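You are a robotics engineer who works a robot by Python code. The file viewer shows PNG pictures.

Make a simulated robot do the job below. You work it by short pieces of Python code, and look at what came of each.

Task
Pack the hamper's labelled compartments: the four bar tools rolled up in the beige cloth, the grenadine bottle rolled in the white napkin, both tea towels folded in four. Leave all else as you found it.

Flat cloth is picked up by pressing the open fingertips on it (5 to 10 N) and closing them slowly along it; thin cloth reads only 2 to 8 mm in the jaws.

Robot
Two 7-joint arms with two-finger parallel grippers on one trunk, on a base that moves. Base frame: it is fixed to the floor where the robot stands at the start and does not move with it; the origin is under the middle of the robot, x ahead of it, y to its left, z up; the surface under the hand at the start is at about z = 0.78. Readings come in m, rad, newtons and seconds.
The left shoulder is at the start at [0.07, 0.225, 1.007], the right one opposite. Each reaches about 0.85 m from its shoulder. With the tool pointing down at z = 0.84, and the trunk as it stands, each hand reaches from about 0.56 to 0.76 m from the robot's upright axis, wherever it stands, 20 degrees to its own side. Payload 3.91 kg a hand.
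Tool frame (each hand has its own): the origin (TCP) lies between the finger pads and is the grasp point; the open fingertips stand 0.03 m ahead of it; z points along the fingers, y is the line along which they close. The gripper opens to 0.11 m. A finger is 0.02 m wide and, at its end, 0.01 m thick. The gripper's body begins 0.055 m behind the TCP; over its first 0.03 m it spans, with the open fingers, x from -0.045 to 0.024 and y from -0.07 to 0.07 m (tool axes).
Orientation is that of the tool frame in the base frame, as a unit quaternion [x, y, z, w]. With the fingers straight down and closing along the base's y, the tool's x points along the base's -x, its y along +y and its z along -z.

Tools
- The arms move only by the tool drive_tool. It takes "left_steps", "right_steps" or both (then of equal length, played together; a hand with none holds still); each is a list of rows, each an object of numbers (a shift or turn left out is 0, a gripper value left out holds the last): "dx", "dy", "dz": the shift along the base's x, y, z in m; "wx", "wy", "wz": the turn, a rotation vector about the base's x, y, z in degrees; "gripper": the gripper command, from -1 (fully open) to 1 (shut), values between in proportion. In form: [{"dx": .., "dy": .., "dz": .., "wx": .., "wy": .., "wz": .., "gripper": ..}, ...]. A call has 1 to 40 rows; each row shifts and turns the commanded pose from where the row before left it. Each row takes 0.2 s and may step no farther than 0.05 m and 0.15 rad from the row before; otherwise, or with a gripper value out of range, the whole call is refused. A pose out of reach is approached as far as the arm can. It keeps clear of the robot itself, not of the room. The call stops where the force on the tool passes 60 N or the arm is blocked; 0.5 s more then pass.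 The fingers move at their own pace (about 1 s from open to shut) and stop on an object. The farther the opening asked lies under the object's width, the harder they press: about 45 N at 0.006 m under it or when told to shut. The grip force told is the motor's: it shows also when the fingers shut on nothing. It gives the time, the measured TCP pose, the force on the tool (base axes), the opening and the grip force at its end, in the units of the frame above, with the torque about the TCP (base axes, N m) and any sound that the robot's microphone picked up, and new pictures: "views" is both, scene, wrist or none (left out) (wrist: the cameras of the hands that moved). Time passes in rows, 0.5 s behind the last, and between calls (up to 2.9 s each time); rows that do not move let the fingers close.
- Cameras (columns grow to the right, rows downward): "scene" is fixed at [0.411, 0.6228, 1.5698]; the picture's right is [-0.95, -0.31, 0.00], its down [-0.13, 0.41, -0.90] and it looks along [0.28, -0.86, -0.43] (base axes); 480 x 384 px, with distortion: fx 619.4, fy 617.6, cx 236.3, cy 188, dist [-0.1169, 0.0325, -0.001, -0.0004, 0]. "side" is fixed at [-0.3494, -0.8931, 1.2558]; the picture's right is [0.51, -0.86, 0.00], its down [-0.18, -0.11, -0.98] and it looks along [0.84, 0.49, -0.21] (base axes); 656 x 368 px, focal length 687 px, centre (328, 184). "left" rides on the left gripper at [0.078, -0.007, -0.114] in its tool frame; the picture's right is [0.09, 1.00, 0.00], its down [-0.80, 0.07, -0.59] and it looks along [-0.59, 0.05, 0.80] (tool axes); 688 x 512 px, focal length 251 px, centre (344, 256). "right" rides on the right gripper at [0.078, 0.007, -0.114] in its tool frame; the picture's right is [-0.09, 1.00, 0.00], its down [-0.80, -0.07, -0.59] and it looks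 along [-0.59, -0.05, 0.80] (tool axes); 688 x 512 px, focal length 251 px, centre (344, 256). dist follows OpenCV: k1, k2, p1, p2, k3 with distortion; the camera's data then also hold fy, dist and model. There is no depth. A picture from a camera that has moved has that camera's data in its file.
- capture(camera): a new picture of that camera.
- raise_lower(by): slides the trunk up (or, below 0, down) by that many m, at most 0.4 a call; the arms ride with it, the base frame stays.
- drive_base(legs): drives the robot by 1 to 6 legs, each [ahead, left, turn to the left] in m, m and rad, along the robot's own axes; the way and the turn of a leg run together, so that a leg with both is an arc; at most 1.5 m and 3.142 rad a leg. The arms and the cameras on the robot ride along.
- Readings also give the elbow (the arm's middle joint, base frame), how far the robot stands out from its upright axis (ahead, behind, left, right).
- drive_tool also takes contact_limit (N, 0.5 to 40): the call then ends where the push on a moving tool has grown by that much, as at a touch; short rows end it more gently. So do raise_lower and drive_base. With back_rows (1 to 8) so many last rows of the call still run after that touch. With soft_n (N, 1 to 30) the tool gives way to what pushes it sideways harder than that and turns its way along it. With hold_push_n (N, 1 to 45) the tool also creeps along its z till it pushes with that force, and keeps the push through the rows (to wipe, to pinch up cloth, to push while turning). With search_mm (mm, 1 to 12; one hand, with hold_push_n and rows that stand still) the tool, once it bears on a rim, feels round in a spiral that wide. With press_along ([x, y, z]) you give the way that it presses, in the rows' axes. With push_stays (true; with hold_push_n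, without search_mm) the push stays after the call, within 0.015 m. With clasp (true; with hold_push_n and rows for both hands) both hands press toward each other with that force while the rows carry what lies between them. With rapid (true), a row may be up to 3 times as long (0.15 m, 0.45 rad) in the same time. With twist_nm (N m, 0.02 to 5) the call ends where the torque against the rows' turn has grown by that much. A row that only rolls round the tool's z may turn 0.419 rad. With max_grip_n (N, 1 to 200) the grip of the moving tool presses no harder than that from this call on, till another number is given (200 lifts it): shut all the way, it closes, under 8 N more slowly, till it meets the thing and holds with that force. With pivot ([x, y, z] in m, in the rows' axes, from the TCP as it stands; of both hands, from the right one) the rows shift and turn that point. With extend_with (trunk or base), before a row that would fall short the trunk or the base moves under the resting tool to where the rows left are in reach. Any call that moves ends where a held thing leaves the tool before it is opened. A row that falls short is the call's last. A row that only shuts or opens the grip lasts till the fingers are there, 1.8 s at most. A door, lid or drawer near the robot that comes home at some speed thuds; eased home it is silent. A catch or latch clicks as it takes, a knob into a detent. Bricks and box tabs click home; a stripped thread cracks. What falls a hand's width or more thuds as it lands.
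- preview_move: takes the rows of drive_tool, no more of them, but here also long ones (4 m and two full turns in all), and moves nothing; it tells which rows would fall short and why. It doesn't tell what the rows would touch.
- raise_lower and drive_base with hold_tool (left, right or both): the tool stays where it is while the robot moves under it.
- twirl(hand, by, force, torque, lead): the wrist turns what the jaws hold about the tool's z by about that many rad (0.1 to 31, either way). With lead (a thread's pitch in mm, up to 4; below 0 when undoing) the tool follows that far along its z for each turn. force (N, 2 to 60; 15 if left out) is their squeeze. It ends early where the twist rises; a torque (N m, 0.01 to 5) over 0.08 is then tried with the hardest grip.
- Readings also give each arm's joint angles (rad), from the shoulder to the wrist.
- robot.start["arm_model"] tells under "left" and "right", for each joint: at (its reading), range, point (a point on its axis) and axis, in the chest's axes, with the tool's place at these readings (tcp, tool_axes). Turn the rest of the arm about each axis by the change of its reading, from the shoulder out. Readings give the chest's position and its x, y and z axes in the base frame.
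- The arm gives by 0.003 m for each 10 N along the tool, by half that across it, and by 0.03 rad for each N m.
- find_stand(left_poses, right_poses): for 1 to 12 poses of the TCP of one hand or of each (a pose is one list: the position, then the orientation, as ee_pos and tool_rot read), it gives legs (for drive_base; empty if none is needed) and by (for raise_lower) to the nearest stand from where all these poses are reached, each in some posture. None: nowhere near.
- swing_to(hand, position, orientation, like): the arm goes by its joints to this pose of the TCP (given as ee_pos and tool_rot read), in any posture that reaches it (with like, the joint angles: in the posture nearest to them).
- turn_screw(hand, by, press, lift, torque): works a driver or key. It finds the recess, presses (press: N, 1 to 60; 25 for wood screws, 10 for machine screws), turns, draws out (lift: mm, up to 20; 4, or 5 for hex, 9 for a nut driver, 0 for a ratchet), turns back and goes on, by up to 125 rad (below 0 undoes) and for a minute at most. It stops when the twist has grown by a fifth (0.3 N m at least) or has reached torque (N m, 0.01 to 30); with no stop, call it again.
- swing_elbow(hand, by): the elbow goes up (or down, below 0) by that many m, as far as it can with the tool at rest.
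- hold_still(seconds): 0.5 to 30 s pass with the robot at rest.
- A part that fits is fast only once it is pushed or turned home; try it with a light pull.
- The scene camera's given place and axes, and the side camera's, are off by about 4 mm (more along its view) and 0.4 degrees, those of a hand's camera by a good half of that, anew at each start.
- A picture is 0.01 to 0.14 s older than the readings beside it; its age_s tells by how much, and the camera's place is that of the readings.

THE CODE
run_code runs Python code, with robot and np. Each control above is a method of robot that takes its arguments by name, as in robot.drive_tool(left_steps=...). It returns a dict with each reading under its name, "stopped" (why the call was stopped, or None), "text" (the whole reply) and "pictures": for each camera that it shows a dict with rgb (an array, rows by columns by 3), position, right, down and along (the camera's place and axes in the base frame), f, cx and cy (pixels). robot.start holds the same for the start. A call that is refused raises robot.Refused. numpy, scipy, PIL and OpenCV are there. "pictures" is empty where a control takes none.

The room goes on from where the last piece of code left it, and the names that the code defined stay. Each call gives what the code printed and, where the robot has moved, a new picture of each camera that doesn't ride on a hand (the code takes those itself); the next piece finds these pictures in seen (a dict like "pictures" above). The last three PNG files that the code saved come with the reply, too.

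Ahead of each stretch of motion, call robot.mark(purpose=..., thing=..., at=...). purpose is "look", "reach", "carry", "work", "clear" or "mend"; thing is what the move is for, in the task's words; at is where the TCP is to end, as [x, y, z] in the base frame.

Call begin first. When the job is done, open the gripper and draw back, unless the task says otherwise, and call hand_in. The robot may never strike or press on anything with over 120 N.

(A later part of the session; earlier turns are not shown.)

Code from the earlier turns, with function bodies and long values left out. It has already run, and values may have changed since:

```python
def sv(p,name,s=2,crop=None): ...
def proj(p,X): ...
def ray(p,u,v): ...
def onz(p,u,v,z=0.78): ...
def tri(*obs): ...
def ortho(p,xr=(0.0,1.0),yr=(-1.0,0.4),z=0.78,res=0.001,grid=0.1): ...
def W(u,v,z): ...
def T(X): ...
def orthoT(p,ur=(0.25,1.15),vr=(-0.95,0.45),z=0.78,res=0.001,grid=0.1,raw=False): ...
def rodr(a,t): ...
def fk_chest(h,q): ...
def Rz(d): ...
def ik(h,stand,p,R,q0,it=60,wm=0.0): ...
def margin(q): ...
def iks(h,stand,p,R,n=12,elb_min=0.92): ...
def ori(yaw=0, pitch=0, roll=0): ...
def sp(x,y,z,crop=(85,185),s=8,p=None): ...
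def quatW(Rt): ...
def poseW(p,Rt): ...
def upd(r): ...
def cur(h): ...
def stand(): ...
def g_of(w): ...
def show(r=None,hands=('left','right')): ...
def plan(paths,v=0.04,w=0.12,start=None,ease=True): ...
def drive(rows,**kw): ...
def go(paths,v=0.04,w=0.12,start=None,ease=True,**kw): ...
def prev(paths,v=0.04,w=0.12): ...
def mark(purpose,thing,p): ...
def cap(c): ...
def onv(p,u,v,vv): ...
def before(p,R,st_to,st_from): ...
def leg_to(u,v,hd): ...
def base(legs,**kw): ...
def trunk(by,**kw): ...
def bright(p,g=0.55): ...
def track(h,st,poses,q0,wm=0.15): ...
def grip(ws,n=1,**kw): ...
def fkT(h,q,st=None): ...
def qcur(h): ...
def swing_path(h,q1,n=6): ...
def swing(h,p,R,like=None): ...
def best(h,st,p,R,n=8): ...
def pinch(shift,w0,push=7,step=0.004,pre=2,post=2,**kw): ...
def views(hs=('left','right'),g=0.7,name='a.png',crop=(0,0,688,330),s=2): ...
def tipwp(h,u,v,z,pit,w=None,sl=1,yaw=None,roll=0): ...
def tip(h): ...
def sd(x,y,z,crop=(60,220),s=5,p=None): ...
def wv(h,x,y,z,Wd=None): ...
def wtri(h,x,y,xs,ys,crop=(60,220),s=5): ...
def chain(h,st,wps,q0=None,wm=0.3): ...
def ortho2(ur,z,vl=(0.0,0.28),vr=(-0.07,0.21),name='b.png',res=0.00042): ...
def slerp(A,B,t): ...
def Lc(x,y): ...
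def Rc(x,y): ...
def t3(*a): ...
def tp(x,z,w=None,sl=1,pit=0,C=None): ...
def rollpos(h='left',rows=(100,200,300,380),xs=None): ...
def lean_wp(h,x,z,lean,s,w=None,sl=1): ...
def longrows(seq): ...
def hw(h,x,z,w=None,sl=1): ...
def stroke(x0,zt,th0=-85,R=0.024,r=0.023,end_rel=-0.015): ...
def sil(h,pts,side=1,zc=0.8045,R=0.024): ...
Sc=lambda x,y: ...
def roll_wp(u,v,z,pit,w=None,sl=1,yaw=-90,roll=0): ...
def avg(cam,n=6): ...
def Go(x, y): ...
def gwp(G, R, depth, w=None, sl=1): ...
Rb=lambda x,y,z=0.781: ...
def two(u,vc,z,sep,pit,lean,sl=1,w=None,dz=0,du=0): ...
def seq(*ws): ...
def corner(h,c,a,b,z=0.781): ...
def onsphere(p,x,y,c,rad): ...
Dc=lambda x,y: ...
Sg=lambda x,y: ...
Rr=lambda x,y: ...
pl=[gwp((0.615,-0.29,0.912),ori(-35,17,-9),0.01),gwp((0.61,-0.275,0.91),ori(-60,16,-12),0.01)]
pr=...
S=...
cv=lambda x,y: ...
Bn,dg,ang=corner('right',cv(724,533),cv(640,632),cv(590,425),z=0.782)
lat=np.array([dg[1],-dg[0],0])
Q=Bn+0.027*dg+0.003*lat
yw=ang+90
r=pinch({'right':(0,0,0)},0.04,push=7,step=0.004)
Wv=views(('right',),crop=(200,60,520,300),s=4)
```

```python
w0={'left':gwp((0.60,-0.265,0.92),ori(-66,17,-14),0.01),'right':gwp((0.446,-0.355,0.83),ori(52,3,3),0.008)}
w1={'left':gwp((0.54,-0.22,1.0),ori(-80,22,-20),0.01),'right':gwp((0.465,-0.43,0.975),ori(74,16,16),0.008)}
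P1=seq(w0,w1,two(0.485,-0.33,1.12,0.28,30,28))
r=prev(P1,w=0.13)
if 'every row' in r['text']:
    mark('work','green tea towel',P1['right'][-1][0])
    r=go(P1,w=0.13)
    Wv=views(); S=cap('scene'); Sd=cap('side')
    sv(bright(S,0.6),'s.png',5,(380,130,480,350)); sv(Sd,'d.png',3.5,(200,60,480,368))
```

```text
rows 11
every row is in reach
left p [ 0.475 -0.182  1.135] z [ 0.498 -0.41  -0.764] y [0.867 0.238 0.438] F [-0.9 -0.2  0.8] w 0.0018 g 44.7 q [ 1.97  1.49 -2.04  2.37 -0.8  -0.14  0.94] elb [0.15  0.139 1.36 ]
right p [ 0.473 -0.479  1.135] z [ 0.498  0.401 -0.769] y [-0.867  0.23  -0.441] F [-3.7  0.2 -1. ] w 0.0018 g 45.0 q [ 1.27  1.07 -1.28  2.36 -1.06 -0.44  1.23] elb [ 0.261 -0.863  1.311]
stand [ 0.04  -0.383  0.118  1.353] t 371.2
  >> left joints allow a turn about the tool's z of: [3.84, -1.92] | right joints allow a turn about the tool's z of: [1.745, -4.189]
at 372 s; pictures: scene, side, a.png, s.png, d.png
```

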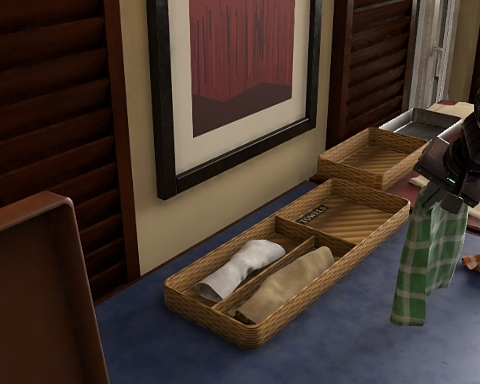

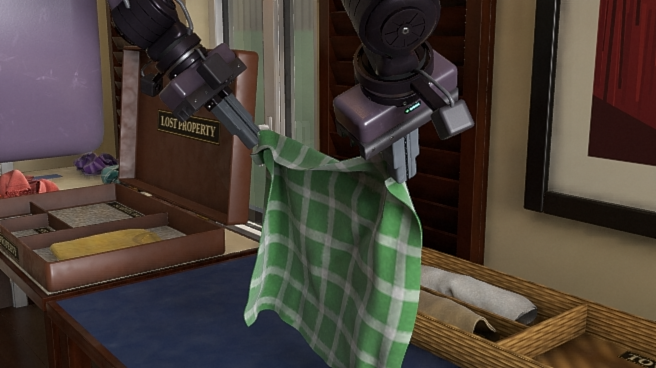

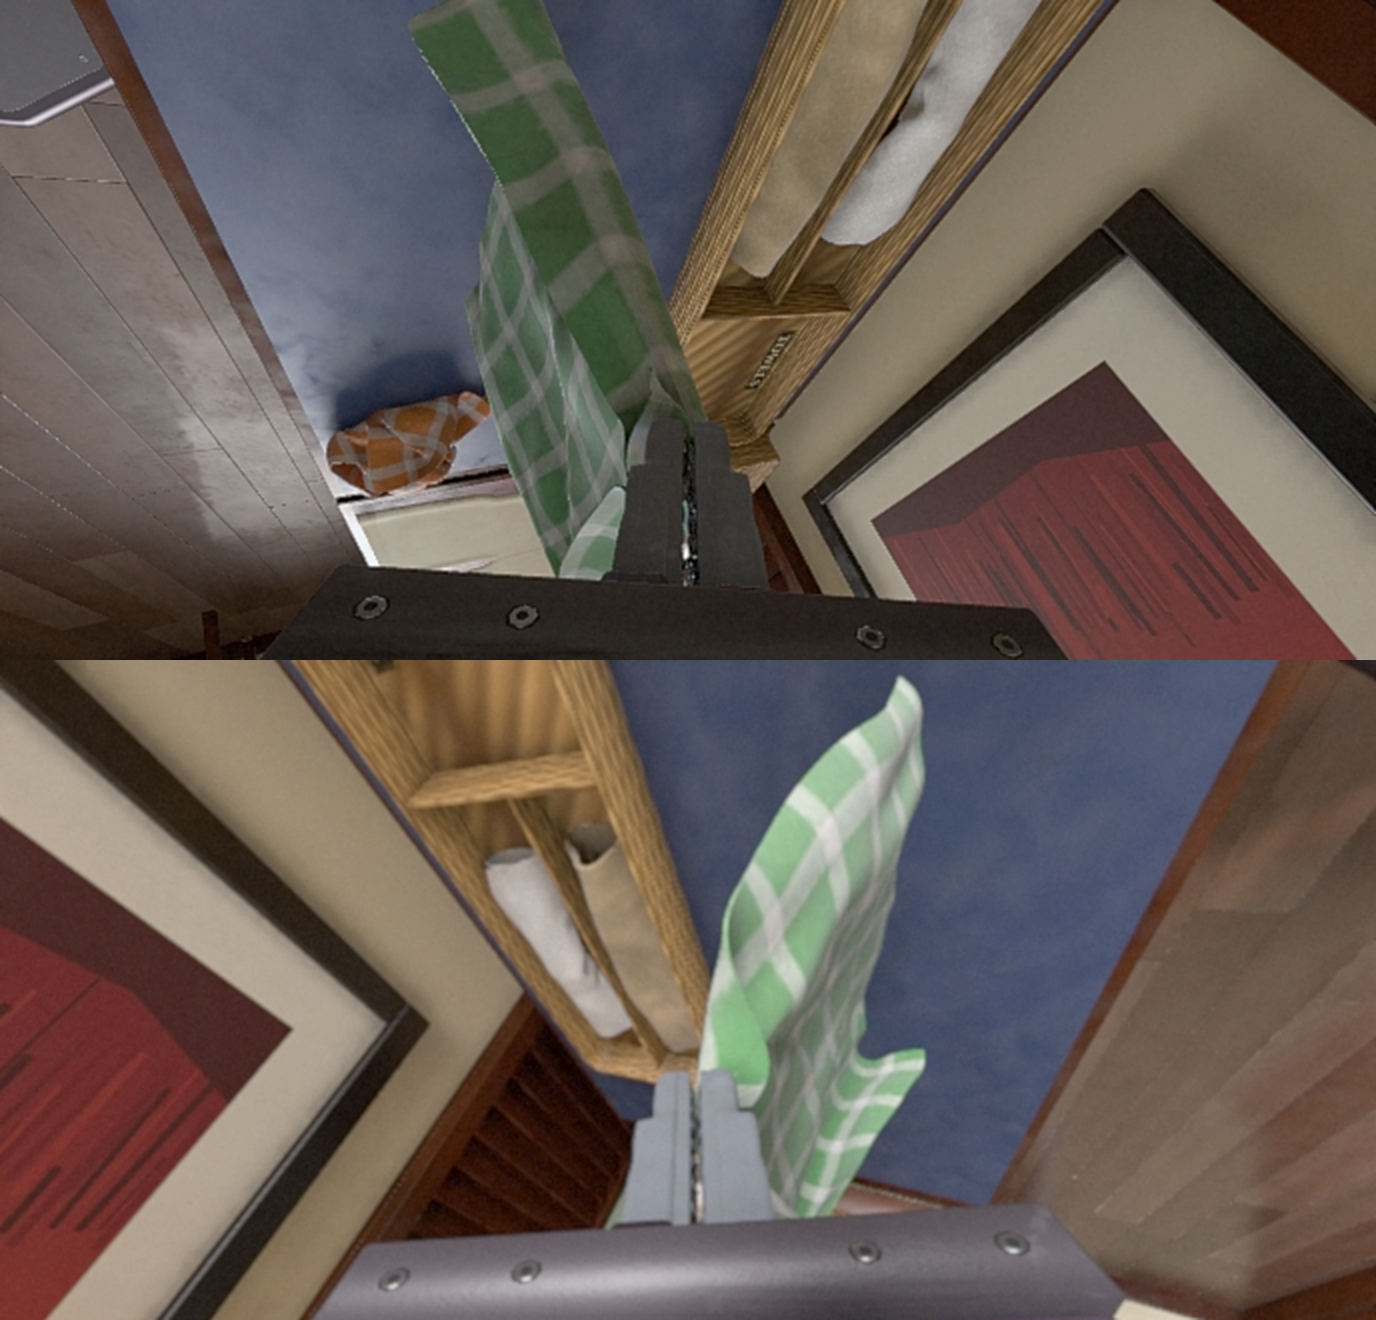

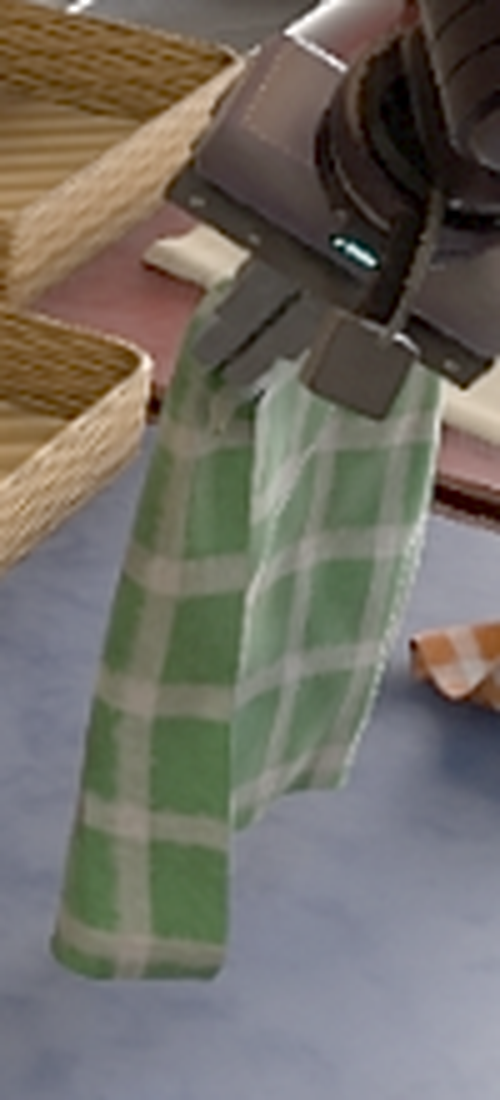

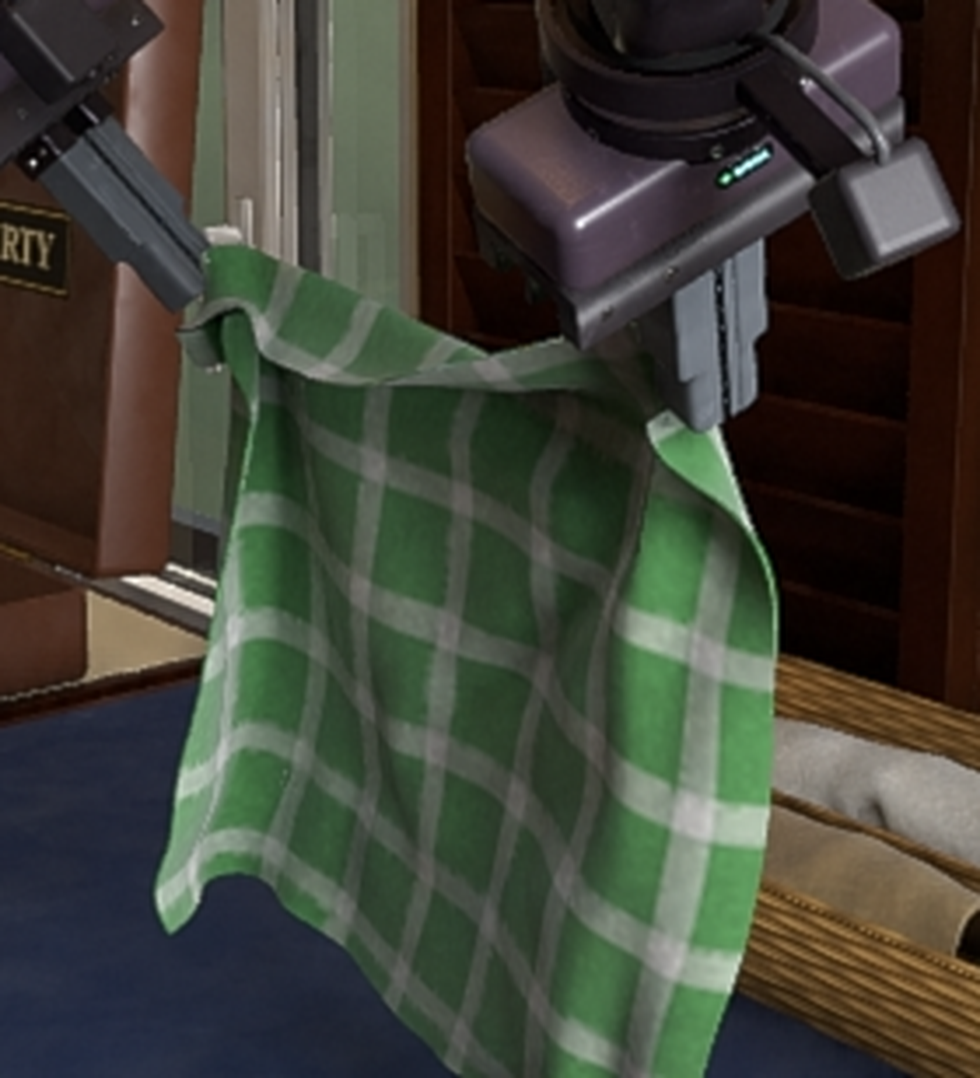

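```python
def two(u,vc,z,sep,pit,lean,sl=1,w=None,dz=0,du=0,yl=-90,yr=90,ll=None,lr=None):
    return {'left':gwp((u+du,vc+sep/2,z+dz),ori(yl,pit,-(lean if ll is None else ll)),0.010,w,sl),'right':gwp((u-du,vc-sep/2,z-dz),ori(yr,pit,lean if lr is None else lr),0.008,w,sl)}
P1=seq(two(0.44,-0.33,1.10,0.298,26,26,1.3,yl=-98),two(0.425,-0.33,1.062,0.30,24,25,1.3,yl=-100),two(0.48,-0.33,1.015,0.30,24,24,1.2,yl=-100),two(0.56,-0.33,0.955,0.30,24,22,1.2,yl=-100),two(0.63,-0.33,0.905,0.30,24,20,1.3,yl=-100),two(0.685,-0.33,0.885,0.30,25,18,1.5,yl=-100))
r=prev(P1)
if 'every row' in r['text']:
    mark('work','green tea towel',P1['right'][-1][0])
    r=go(P1)
    Wv=views(); S=cap('scene'); Sd=cap('side')
    sv(bright(S,0.6),'s.png',6,(290,200,480,384))
```

```text
rows 16
every row is in reach
left p [ 0.677 -0.174  0.902] z [ 0.427 -0.281 -0.86 ] y [ 0.89  -0.038  0.455] F [-1.7 -1.4 -0.4] w 0.0018 g 45.1 q [ 1.4   0.64 -2.09  1.21 -0.4   0.04  0.55] elb [0.352 0.006 1.3  ]
right p [ 0.676 -0.485  0.904] z [ 0.42   0.286 -0.862] y [-0.908  0.127 -0.4  ] F [-3.3  2.2  0.6] w 0.0018 g 45.2 q [ 1.09  0.49 -1.52  1.14 -0.67 -0.26  0.49] elb [ 0.349 -0.734  1.229]
stand [ 0.043 -0.383  0.118  1.353] t 376.9
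  >> left joints allow a turn about the tool's z of: [3.84, -4.712] | right joints allow a turn about the tool's z of: [4.189, -4.189]
at 377 s; pictures: scene, side, a.png, s.png
```

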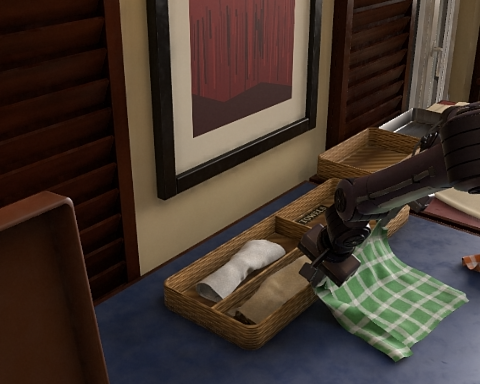

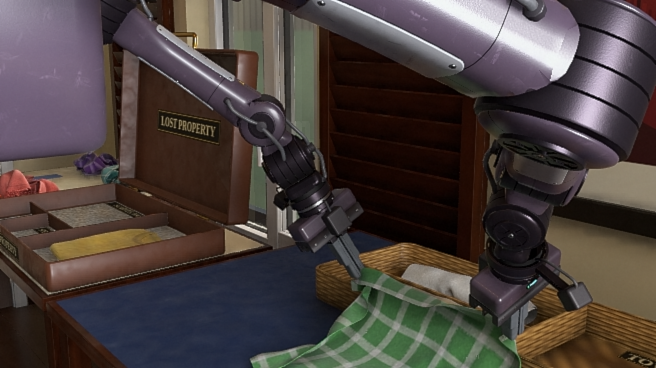

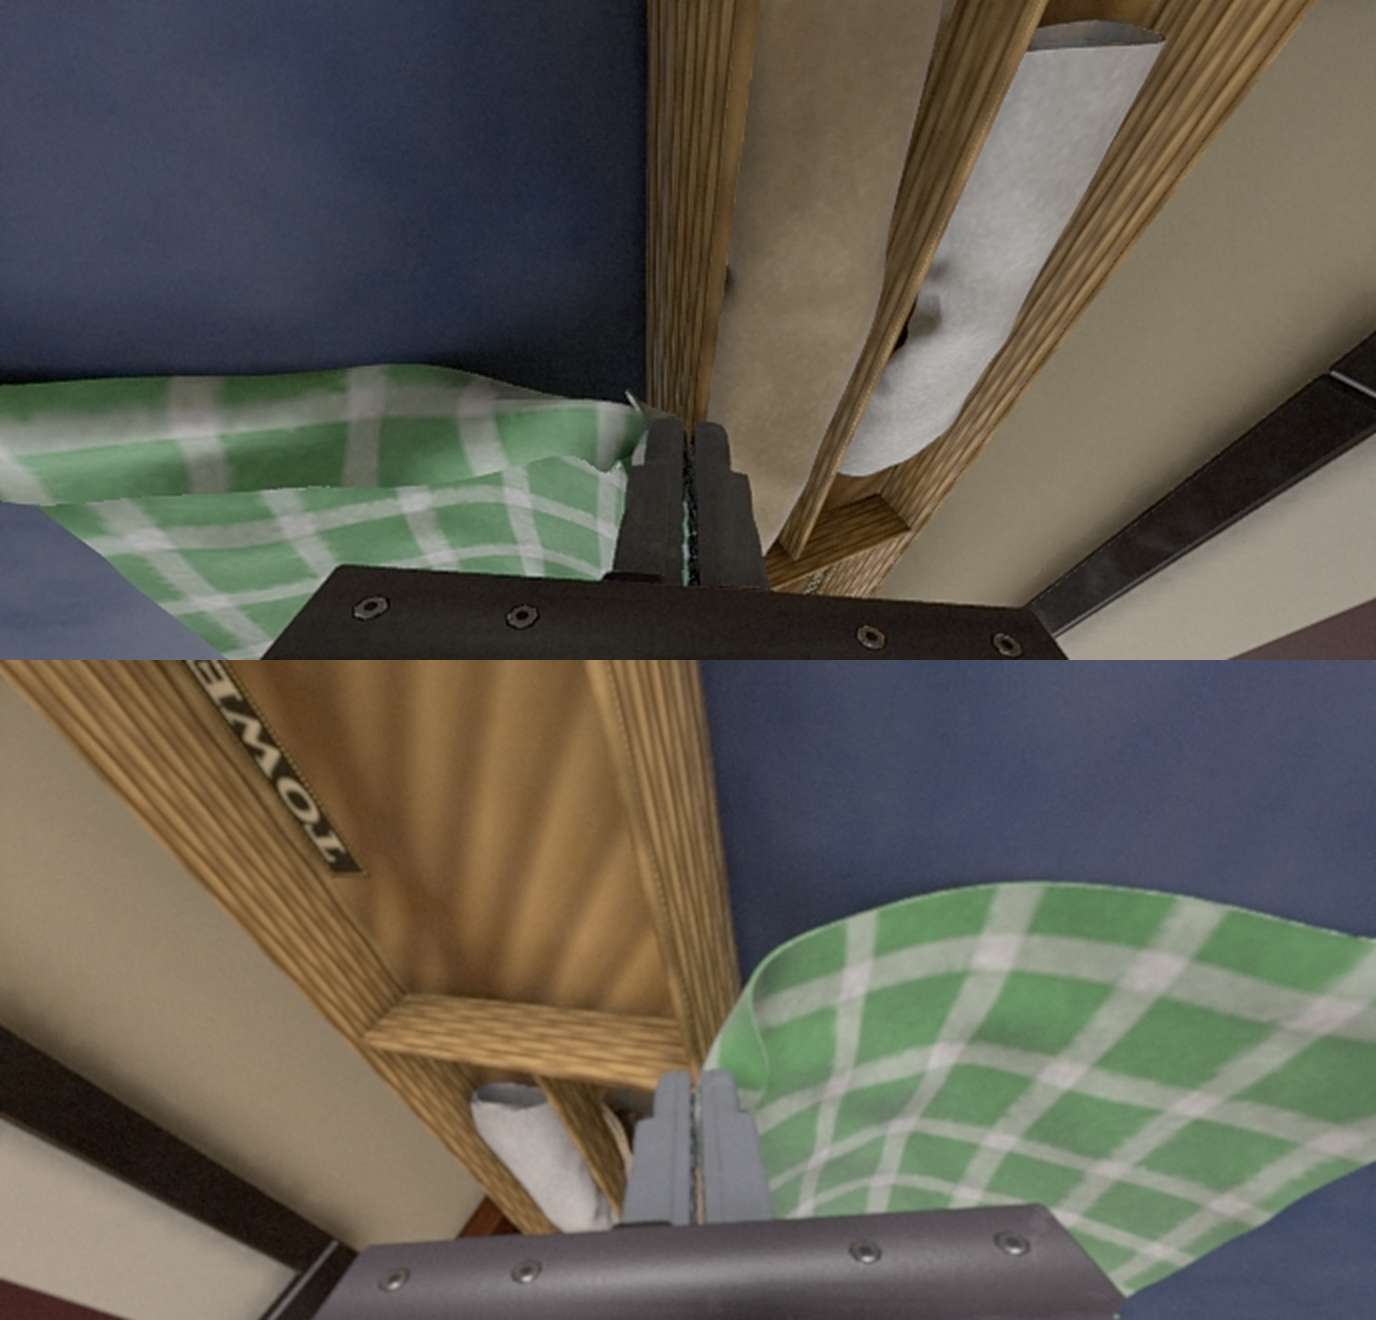

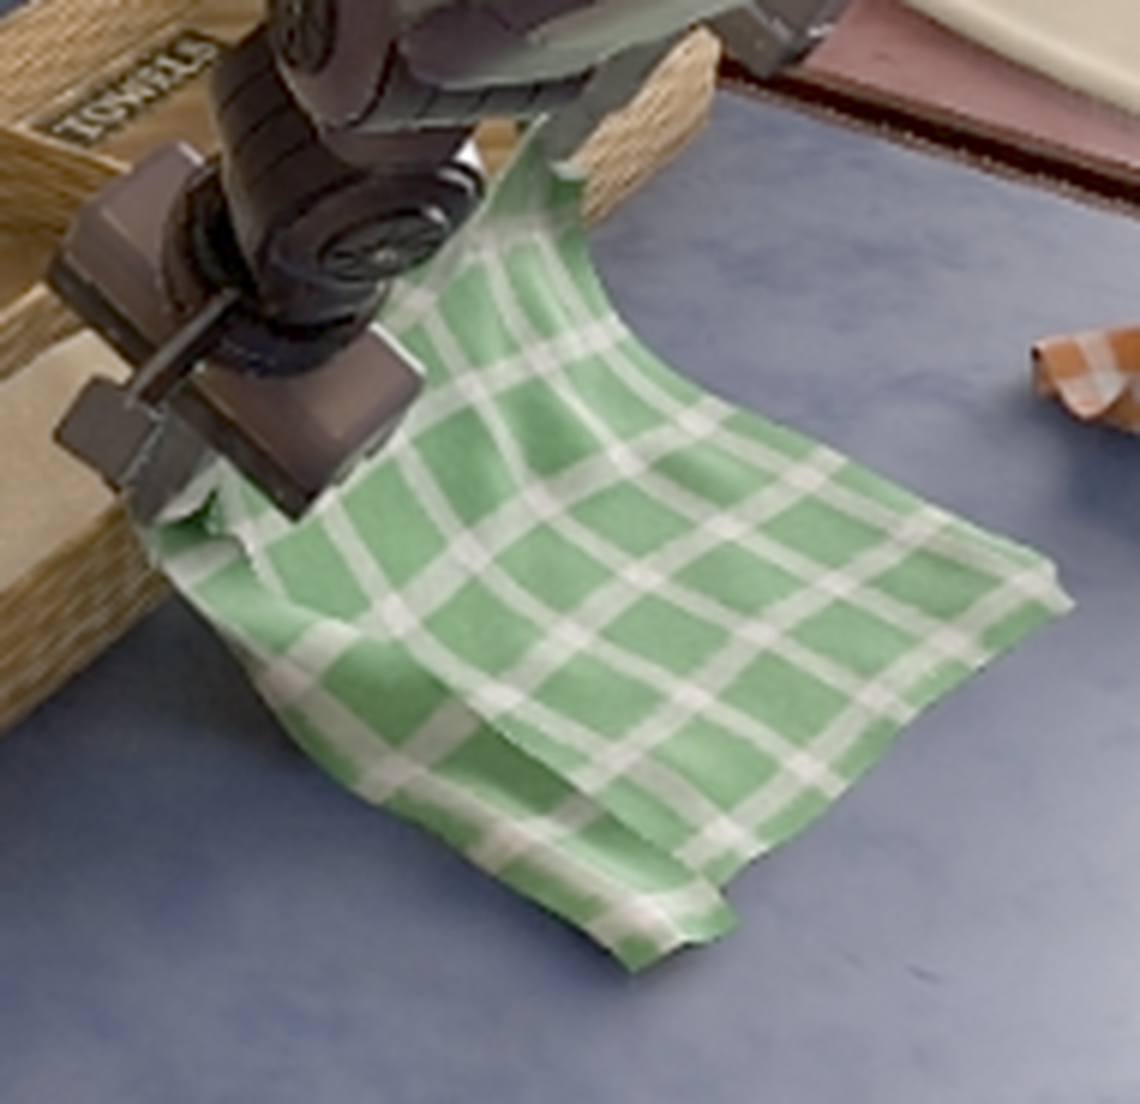

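```python
def twoo(u,vc,z,sep,oL,oR,sl=1,w=None,du=0,dz=0):
    return {'left':gwp((u+du,vc+sep/2,z+dz),ori(*oL),0.010,w,sl),'right':gwp((u-du,vc-sep/2,z-dz),ori(*oR),0.008,w,sl)}
for oL in ((-45,-10,0),(-45,0,0),(-50,0,10),(-60,0,15),(-60,5,0)):
    mid=tuple((np.array(oL)+np.array((-100,25,-18)))/2)
    P1=seq(twoo(0.58,-0.33,0.99,0.30,mid,(90,22,18)),twoo(0.46,-0.33,1.09,0.302,oL,(90,20,20)))
    print(oL); r=prev(P1)
```

```text
(-45, -10, 0)
rows 12
every row is in reach
(-45, 0, 0)
rows 11
every row is in reach
(-50, 0, 10)
rows 11
every row is in reach
(-60, 0, 15)
rows 10
every row is in reach
(-60, 5, 0)
rows 10
every row is in reach
at 377 s; pictures: scene, side
```

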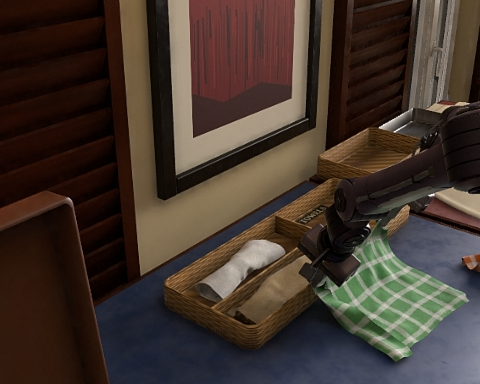

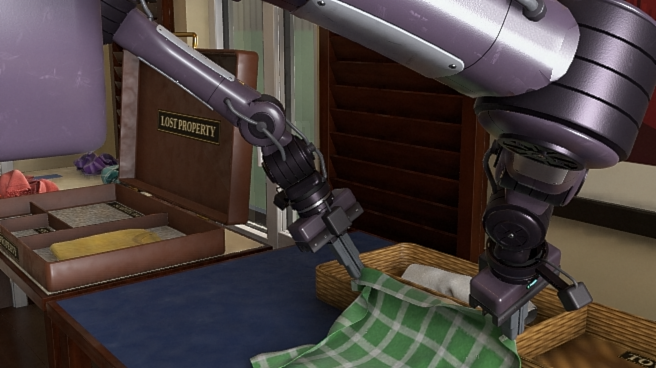

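```python
oL=(-45,-15,0); mid=(-68,5,-8)
P1=seq(twoo(0.58,-0.33,0.99,0.302,mid,(90,22,18)),twoo(0.46,-0.33,1.085,0.305,oL,(90,20,20)))
r=prev(P1)
if 'every row' in r['text']:
    mark('mend','green tea towel',P1['left'][-1][0])
    r=go(P1)
    Wv=views(); S=cap('scene'); Sd=cap('side')
    sv(bright(S,0.6),'s.png',5,(380,140,480,370)); sv(Sd,'d.png',3.5,(170,60,480,368))
```

```text
rows 13
every row is in reach
left p [ 0.465 -0.18   1.105] z [-0.259 -0.004 -0.966] y [ 0.688  0.701 -0.188] F [ 1.2 -7.2  2.5] w 0.0018 g 44.9 q [ 2.06  0.67 -2.18  1.82 -1.33  0.52  1.82] elb [0.329 0.015 1.456]
right p [ 0.452 -0.489  1.104] z [ 0.348  0.321 -0.881] y [-0.938  0.121 -0.326] F [-2.5  6.8 -1.5] w 0.0018 g 44.7 q [ 1.27  0.98 -1.29  2.3  -1.26 -0.35  1.27] elb [ 0.281 -0.848  1.305]
stand [ 0.041 -0.384  0.118  1.352] t 380.0
  >> left joints allow a turn about the tool's z of: [4.887, -1.222] | right joints allow a turn about the tool's z of: [1.745, -4.189]
at 381 s; pictures: scene, side, a.png, s.png, d.png
```

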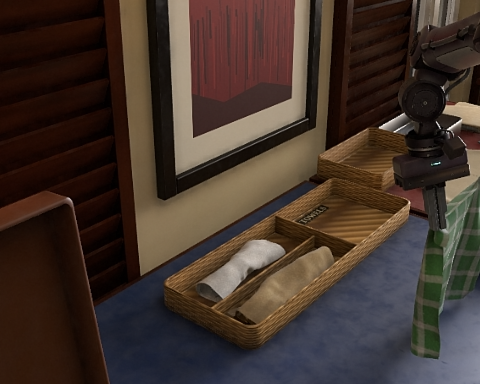

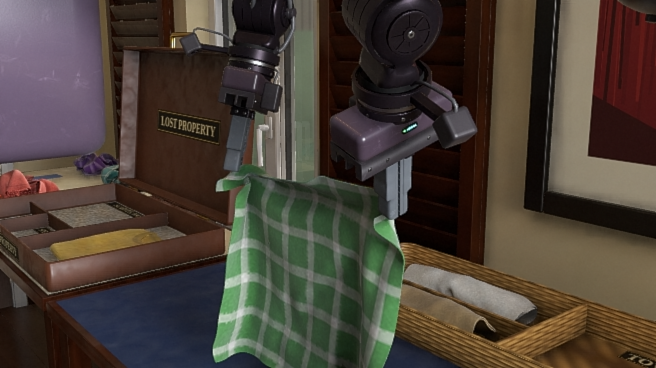

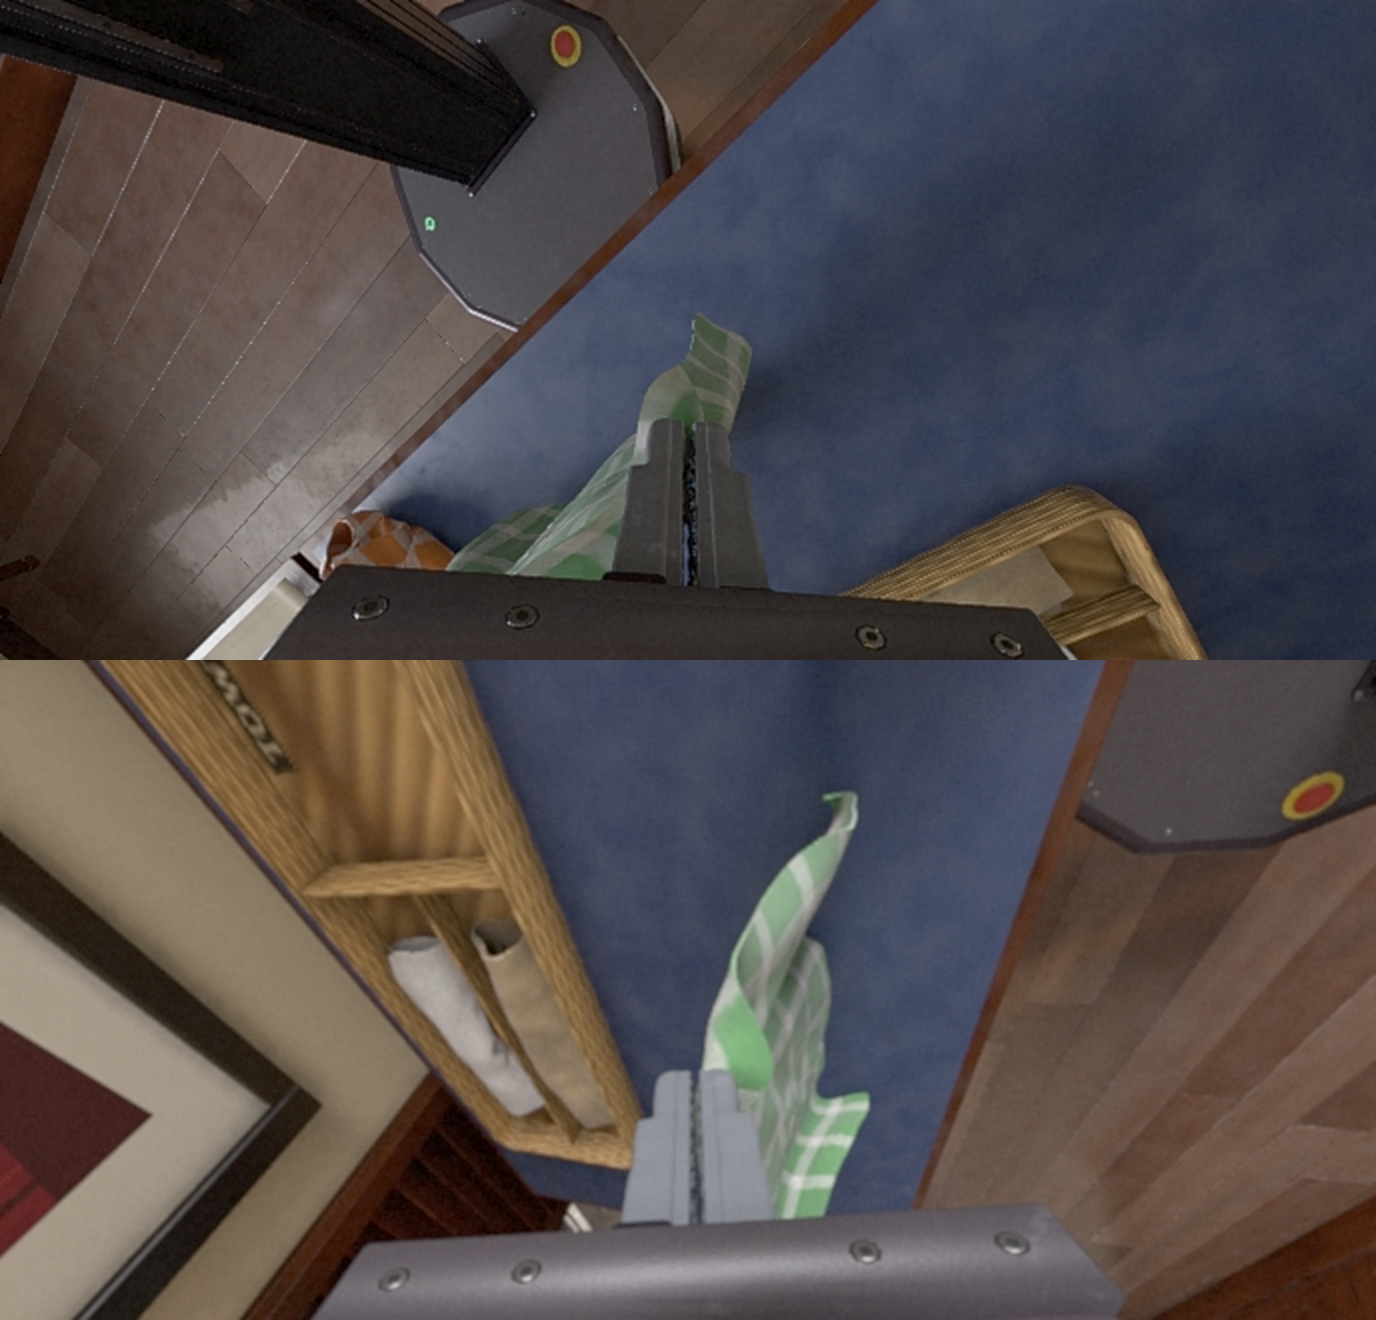

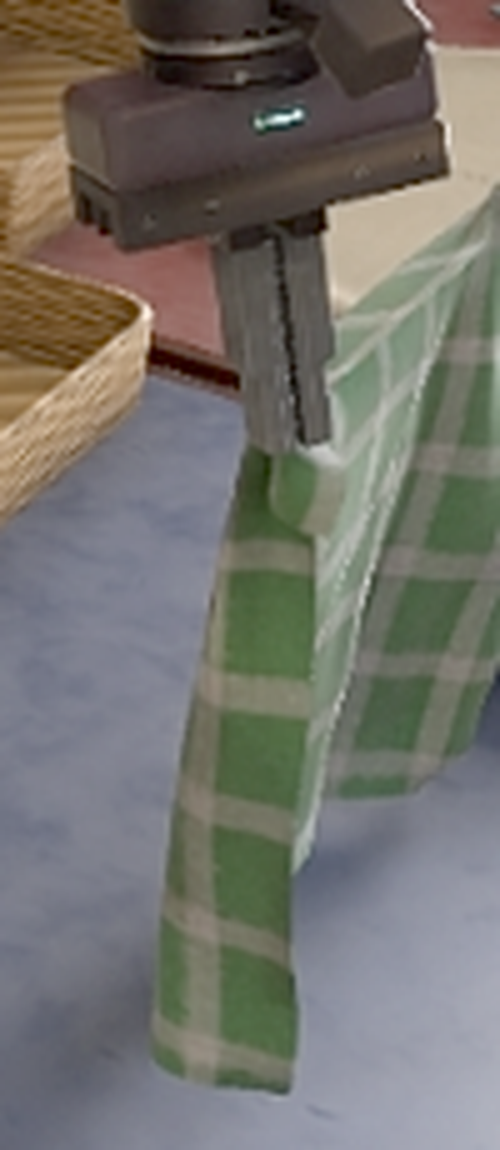

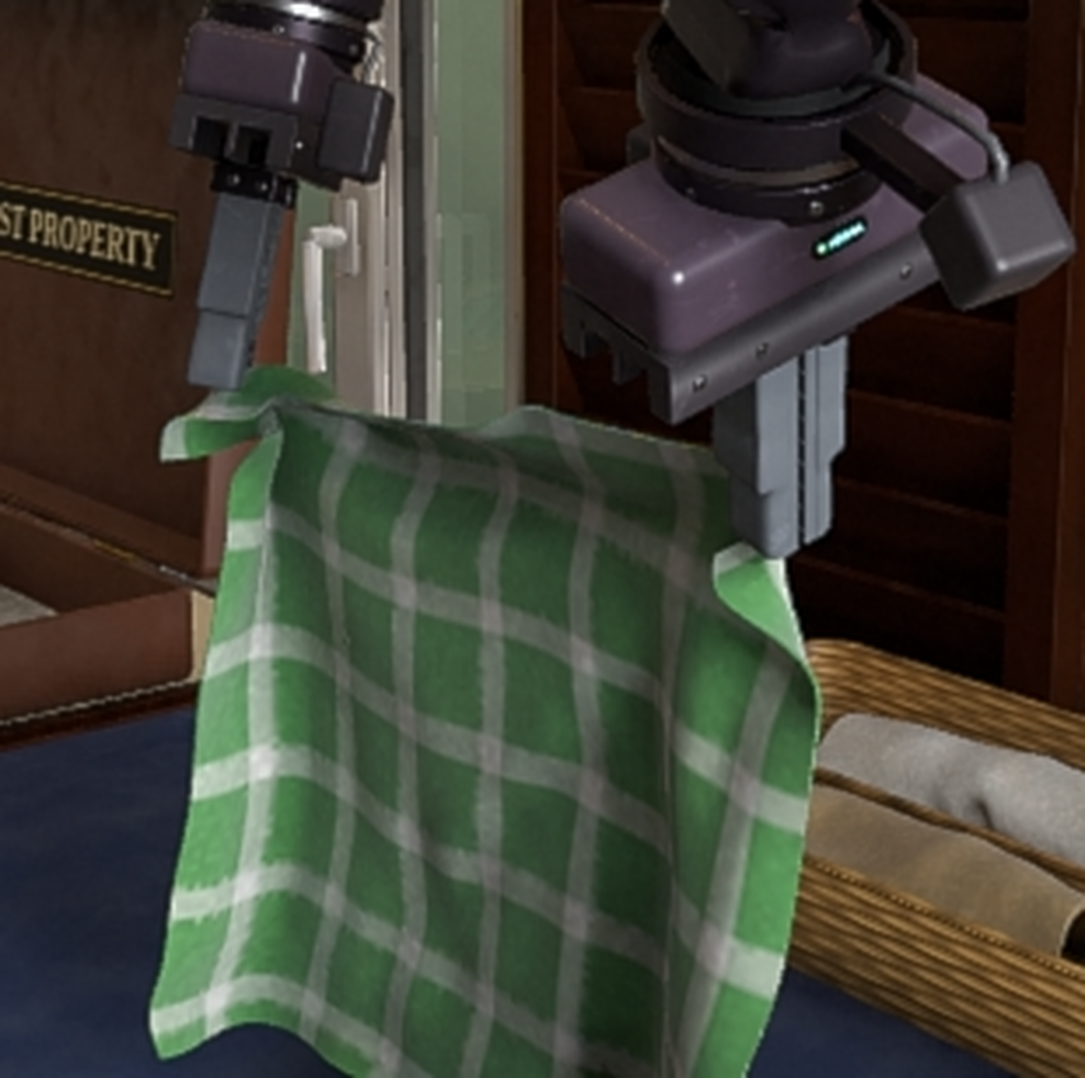

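```python
Dc=lambda x,y:(Sd,170+x/3.5,60+y/3.5); Rr=lambda x,y:(Wv['right'],x/2,(y-660)/2); Ll=lambda x,y:(Wv['left'],x/2,y/2); Sg=lambda x,y:(S,380+x/5,140+y/5)
print('E',t3(Dc(162,1057),Rr(868,1094),Sg(290,1093),Ll(698,314)))
print('pleat',t3(Dc(270,1025),Rr(820,1098),Sg(152,1065)))
print('P',t3(Rr(826,796),Sg(415,790)), t3(Rr(855,796),Sg(440,775)))
print(tip('left'),tip('right'))
```

```text
E (array([ 0.418, -0.192,  0.811]), array([0.006, 0.004, 0.007, 0.004]))
pleat (array([ 0.469, -0.177,  0.806]), array([0.002, 0.005, 0.004]))
P (array([ 0.466, -0.448,  0.781]), array([0., 0.])) (array([ 0.452, -0.45 ,  0.791]), array([0.005, 0.005]))
[ 0.457 -0.18   1.076] [ 0.463 -0.48   1.078]
at 381 s; pictures: none, as the robot has not moved
```

```python
oL=(-48,-12,0); oR=(90,20,20)
P1=seq(twoo(0.435,-0.275,1.10,0.297,oL,oR,1.2,dz=-0.008),twoo(0.425,-0.262,1.07,0.297,oL,oR,1.5,dz=-0.015),twoo(0.44,-0.295,1.045,0.297,oL,oR,1.5,dz=-0.015),twoo(0.475,-0.335,1.02,0.297,oL,oR,1.5,dz=-0.008),twoo(0.515,-0.345,0.985,0.297,(-50,-8,0),oR,1.5))
r=prev(P1)
if 'every row' in r['text']:
    mark('work','green tea towel',P1['left'][-1][0])
    r=go(P1)
    Wv=views(); S=cap('scene'); Sd=cap('side')
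    sv(bright(S,0.6),'s.png',6,(340,190,480,384))
```

```text
rows 12
every row is in reach
left p [ 0.518 -0.195  1.005] z [-0.14   0.002 -0.99 ] y [ 0.755  0.647 -0.105] F [ 2.3 -2.3  1.9] w 0.0018 g 45.0 q [ 1.79  0.56 -2.18  1.6  -1.15  0.29  1.72] elb [ 0.366 -0.014  1.4  ]
right p [ 0.507 -0.501  1.005] z [ 0.344  0.319 -0.883] y [-0.939  0.123 -0.322] F [-2.3  4.2 -1. ] w 0.0018 g 45.0 q [ 1.26  0.95 -1.61  2.01 -0.87 -0.39  0.93] elb [ 0.287 -0.842  1.295]
stand [ 0.042 -0.384  0.118  1.354] t 386.7
  >> left joints allow a turn about the tool's z of: [4.887, -1.396] | right joints allow a turn about the tool's z of: [2.094, -4.189]
at 388 s; pictures: scene, side, a.png, s.png
```

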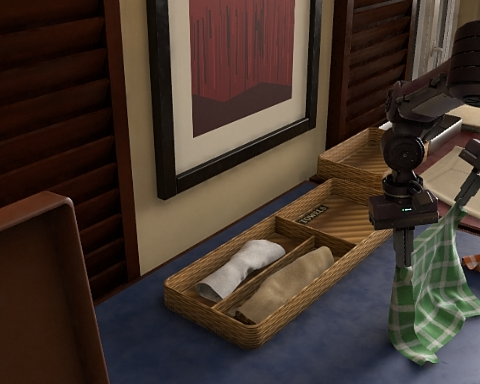

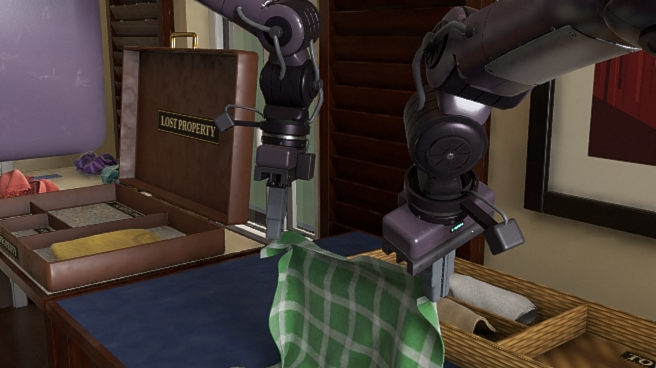

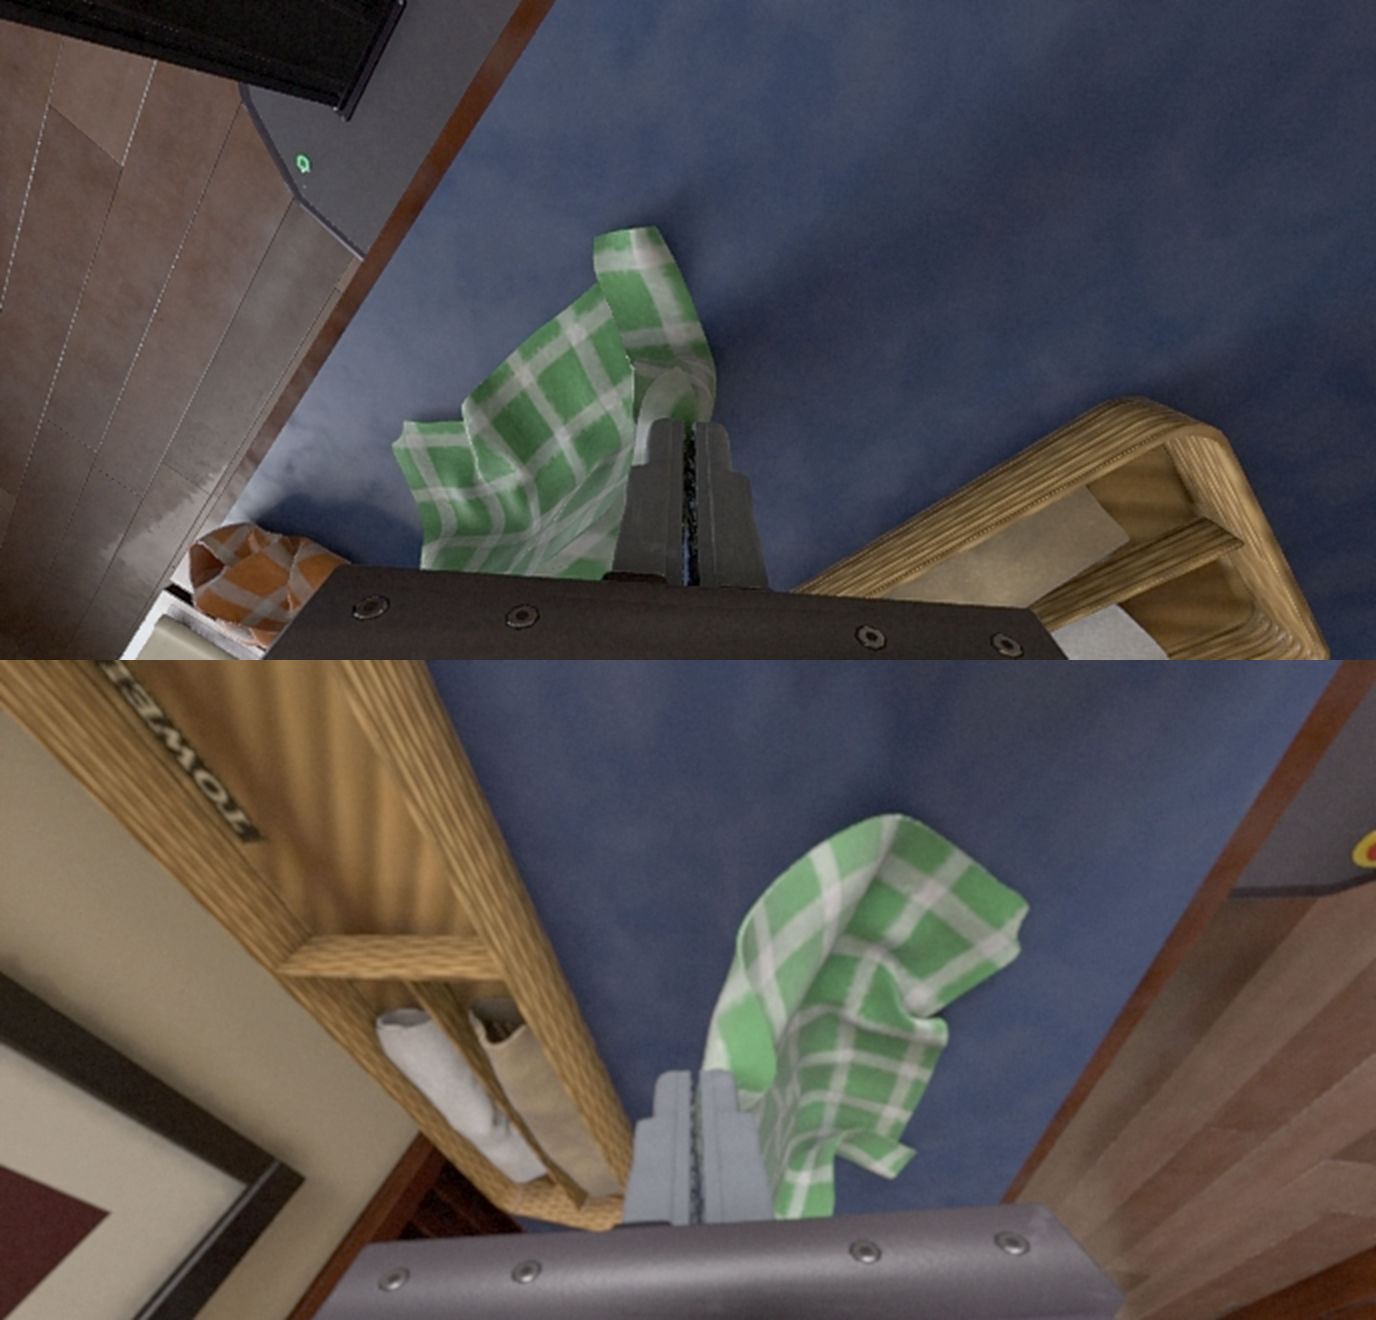

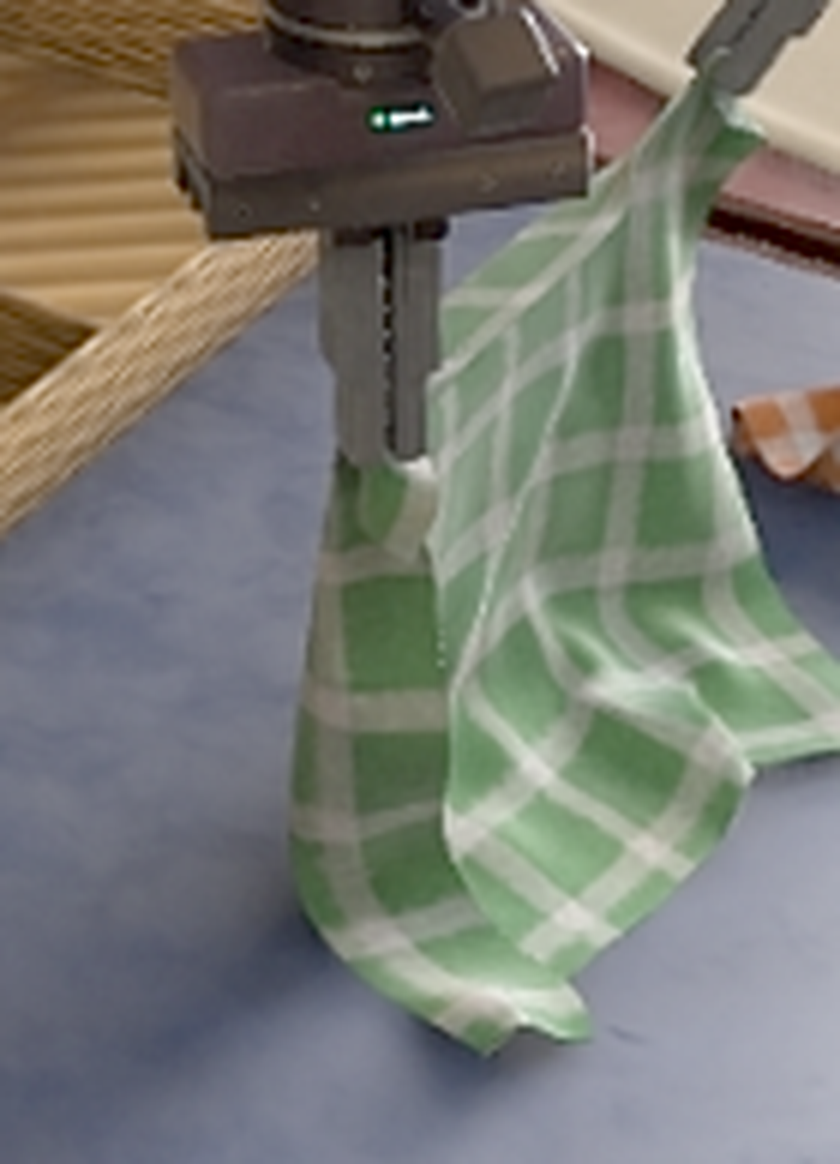

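```python
S=avg('scene',3); D=avg('side',3)
sv(S,'s.png',2); sv(D,'d.png',2)
views(['left','right'])
```

```text
at 388 s; pictures: s.png, d.png, a.png
```

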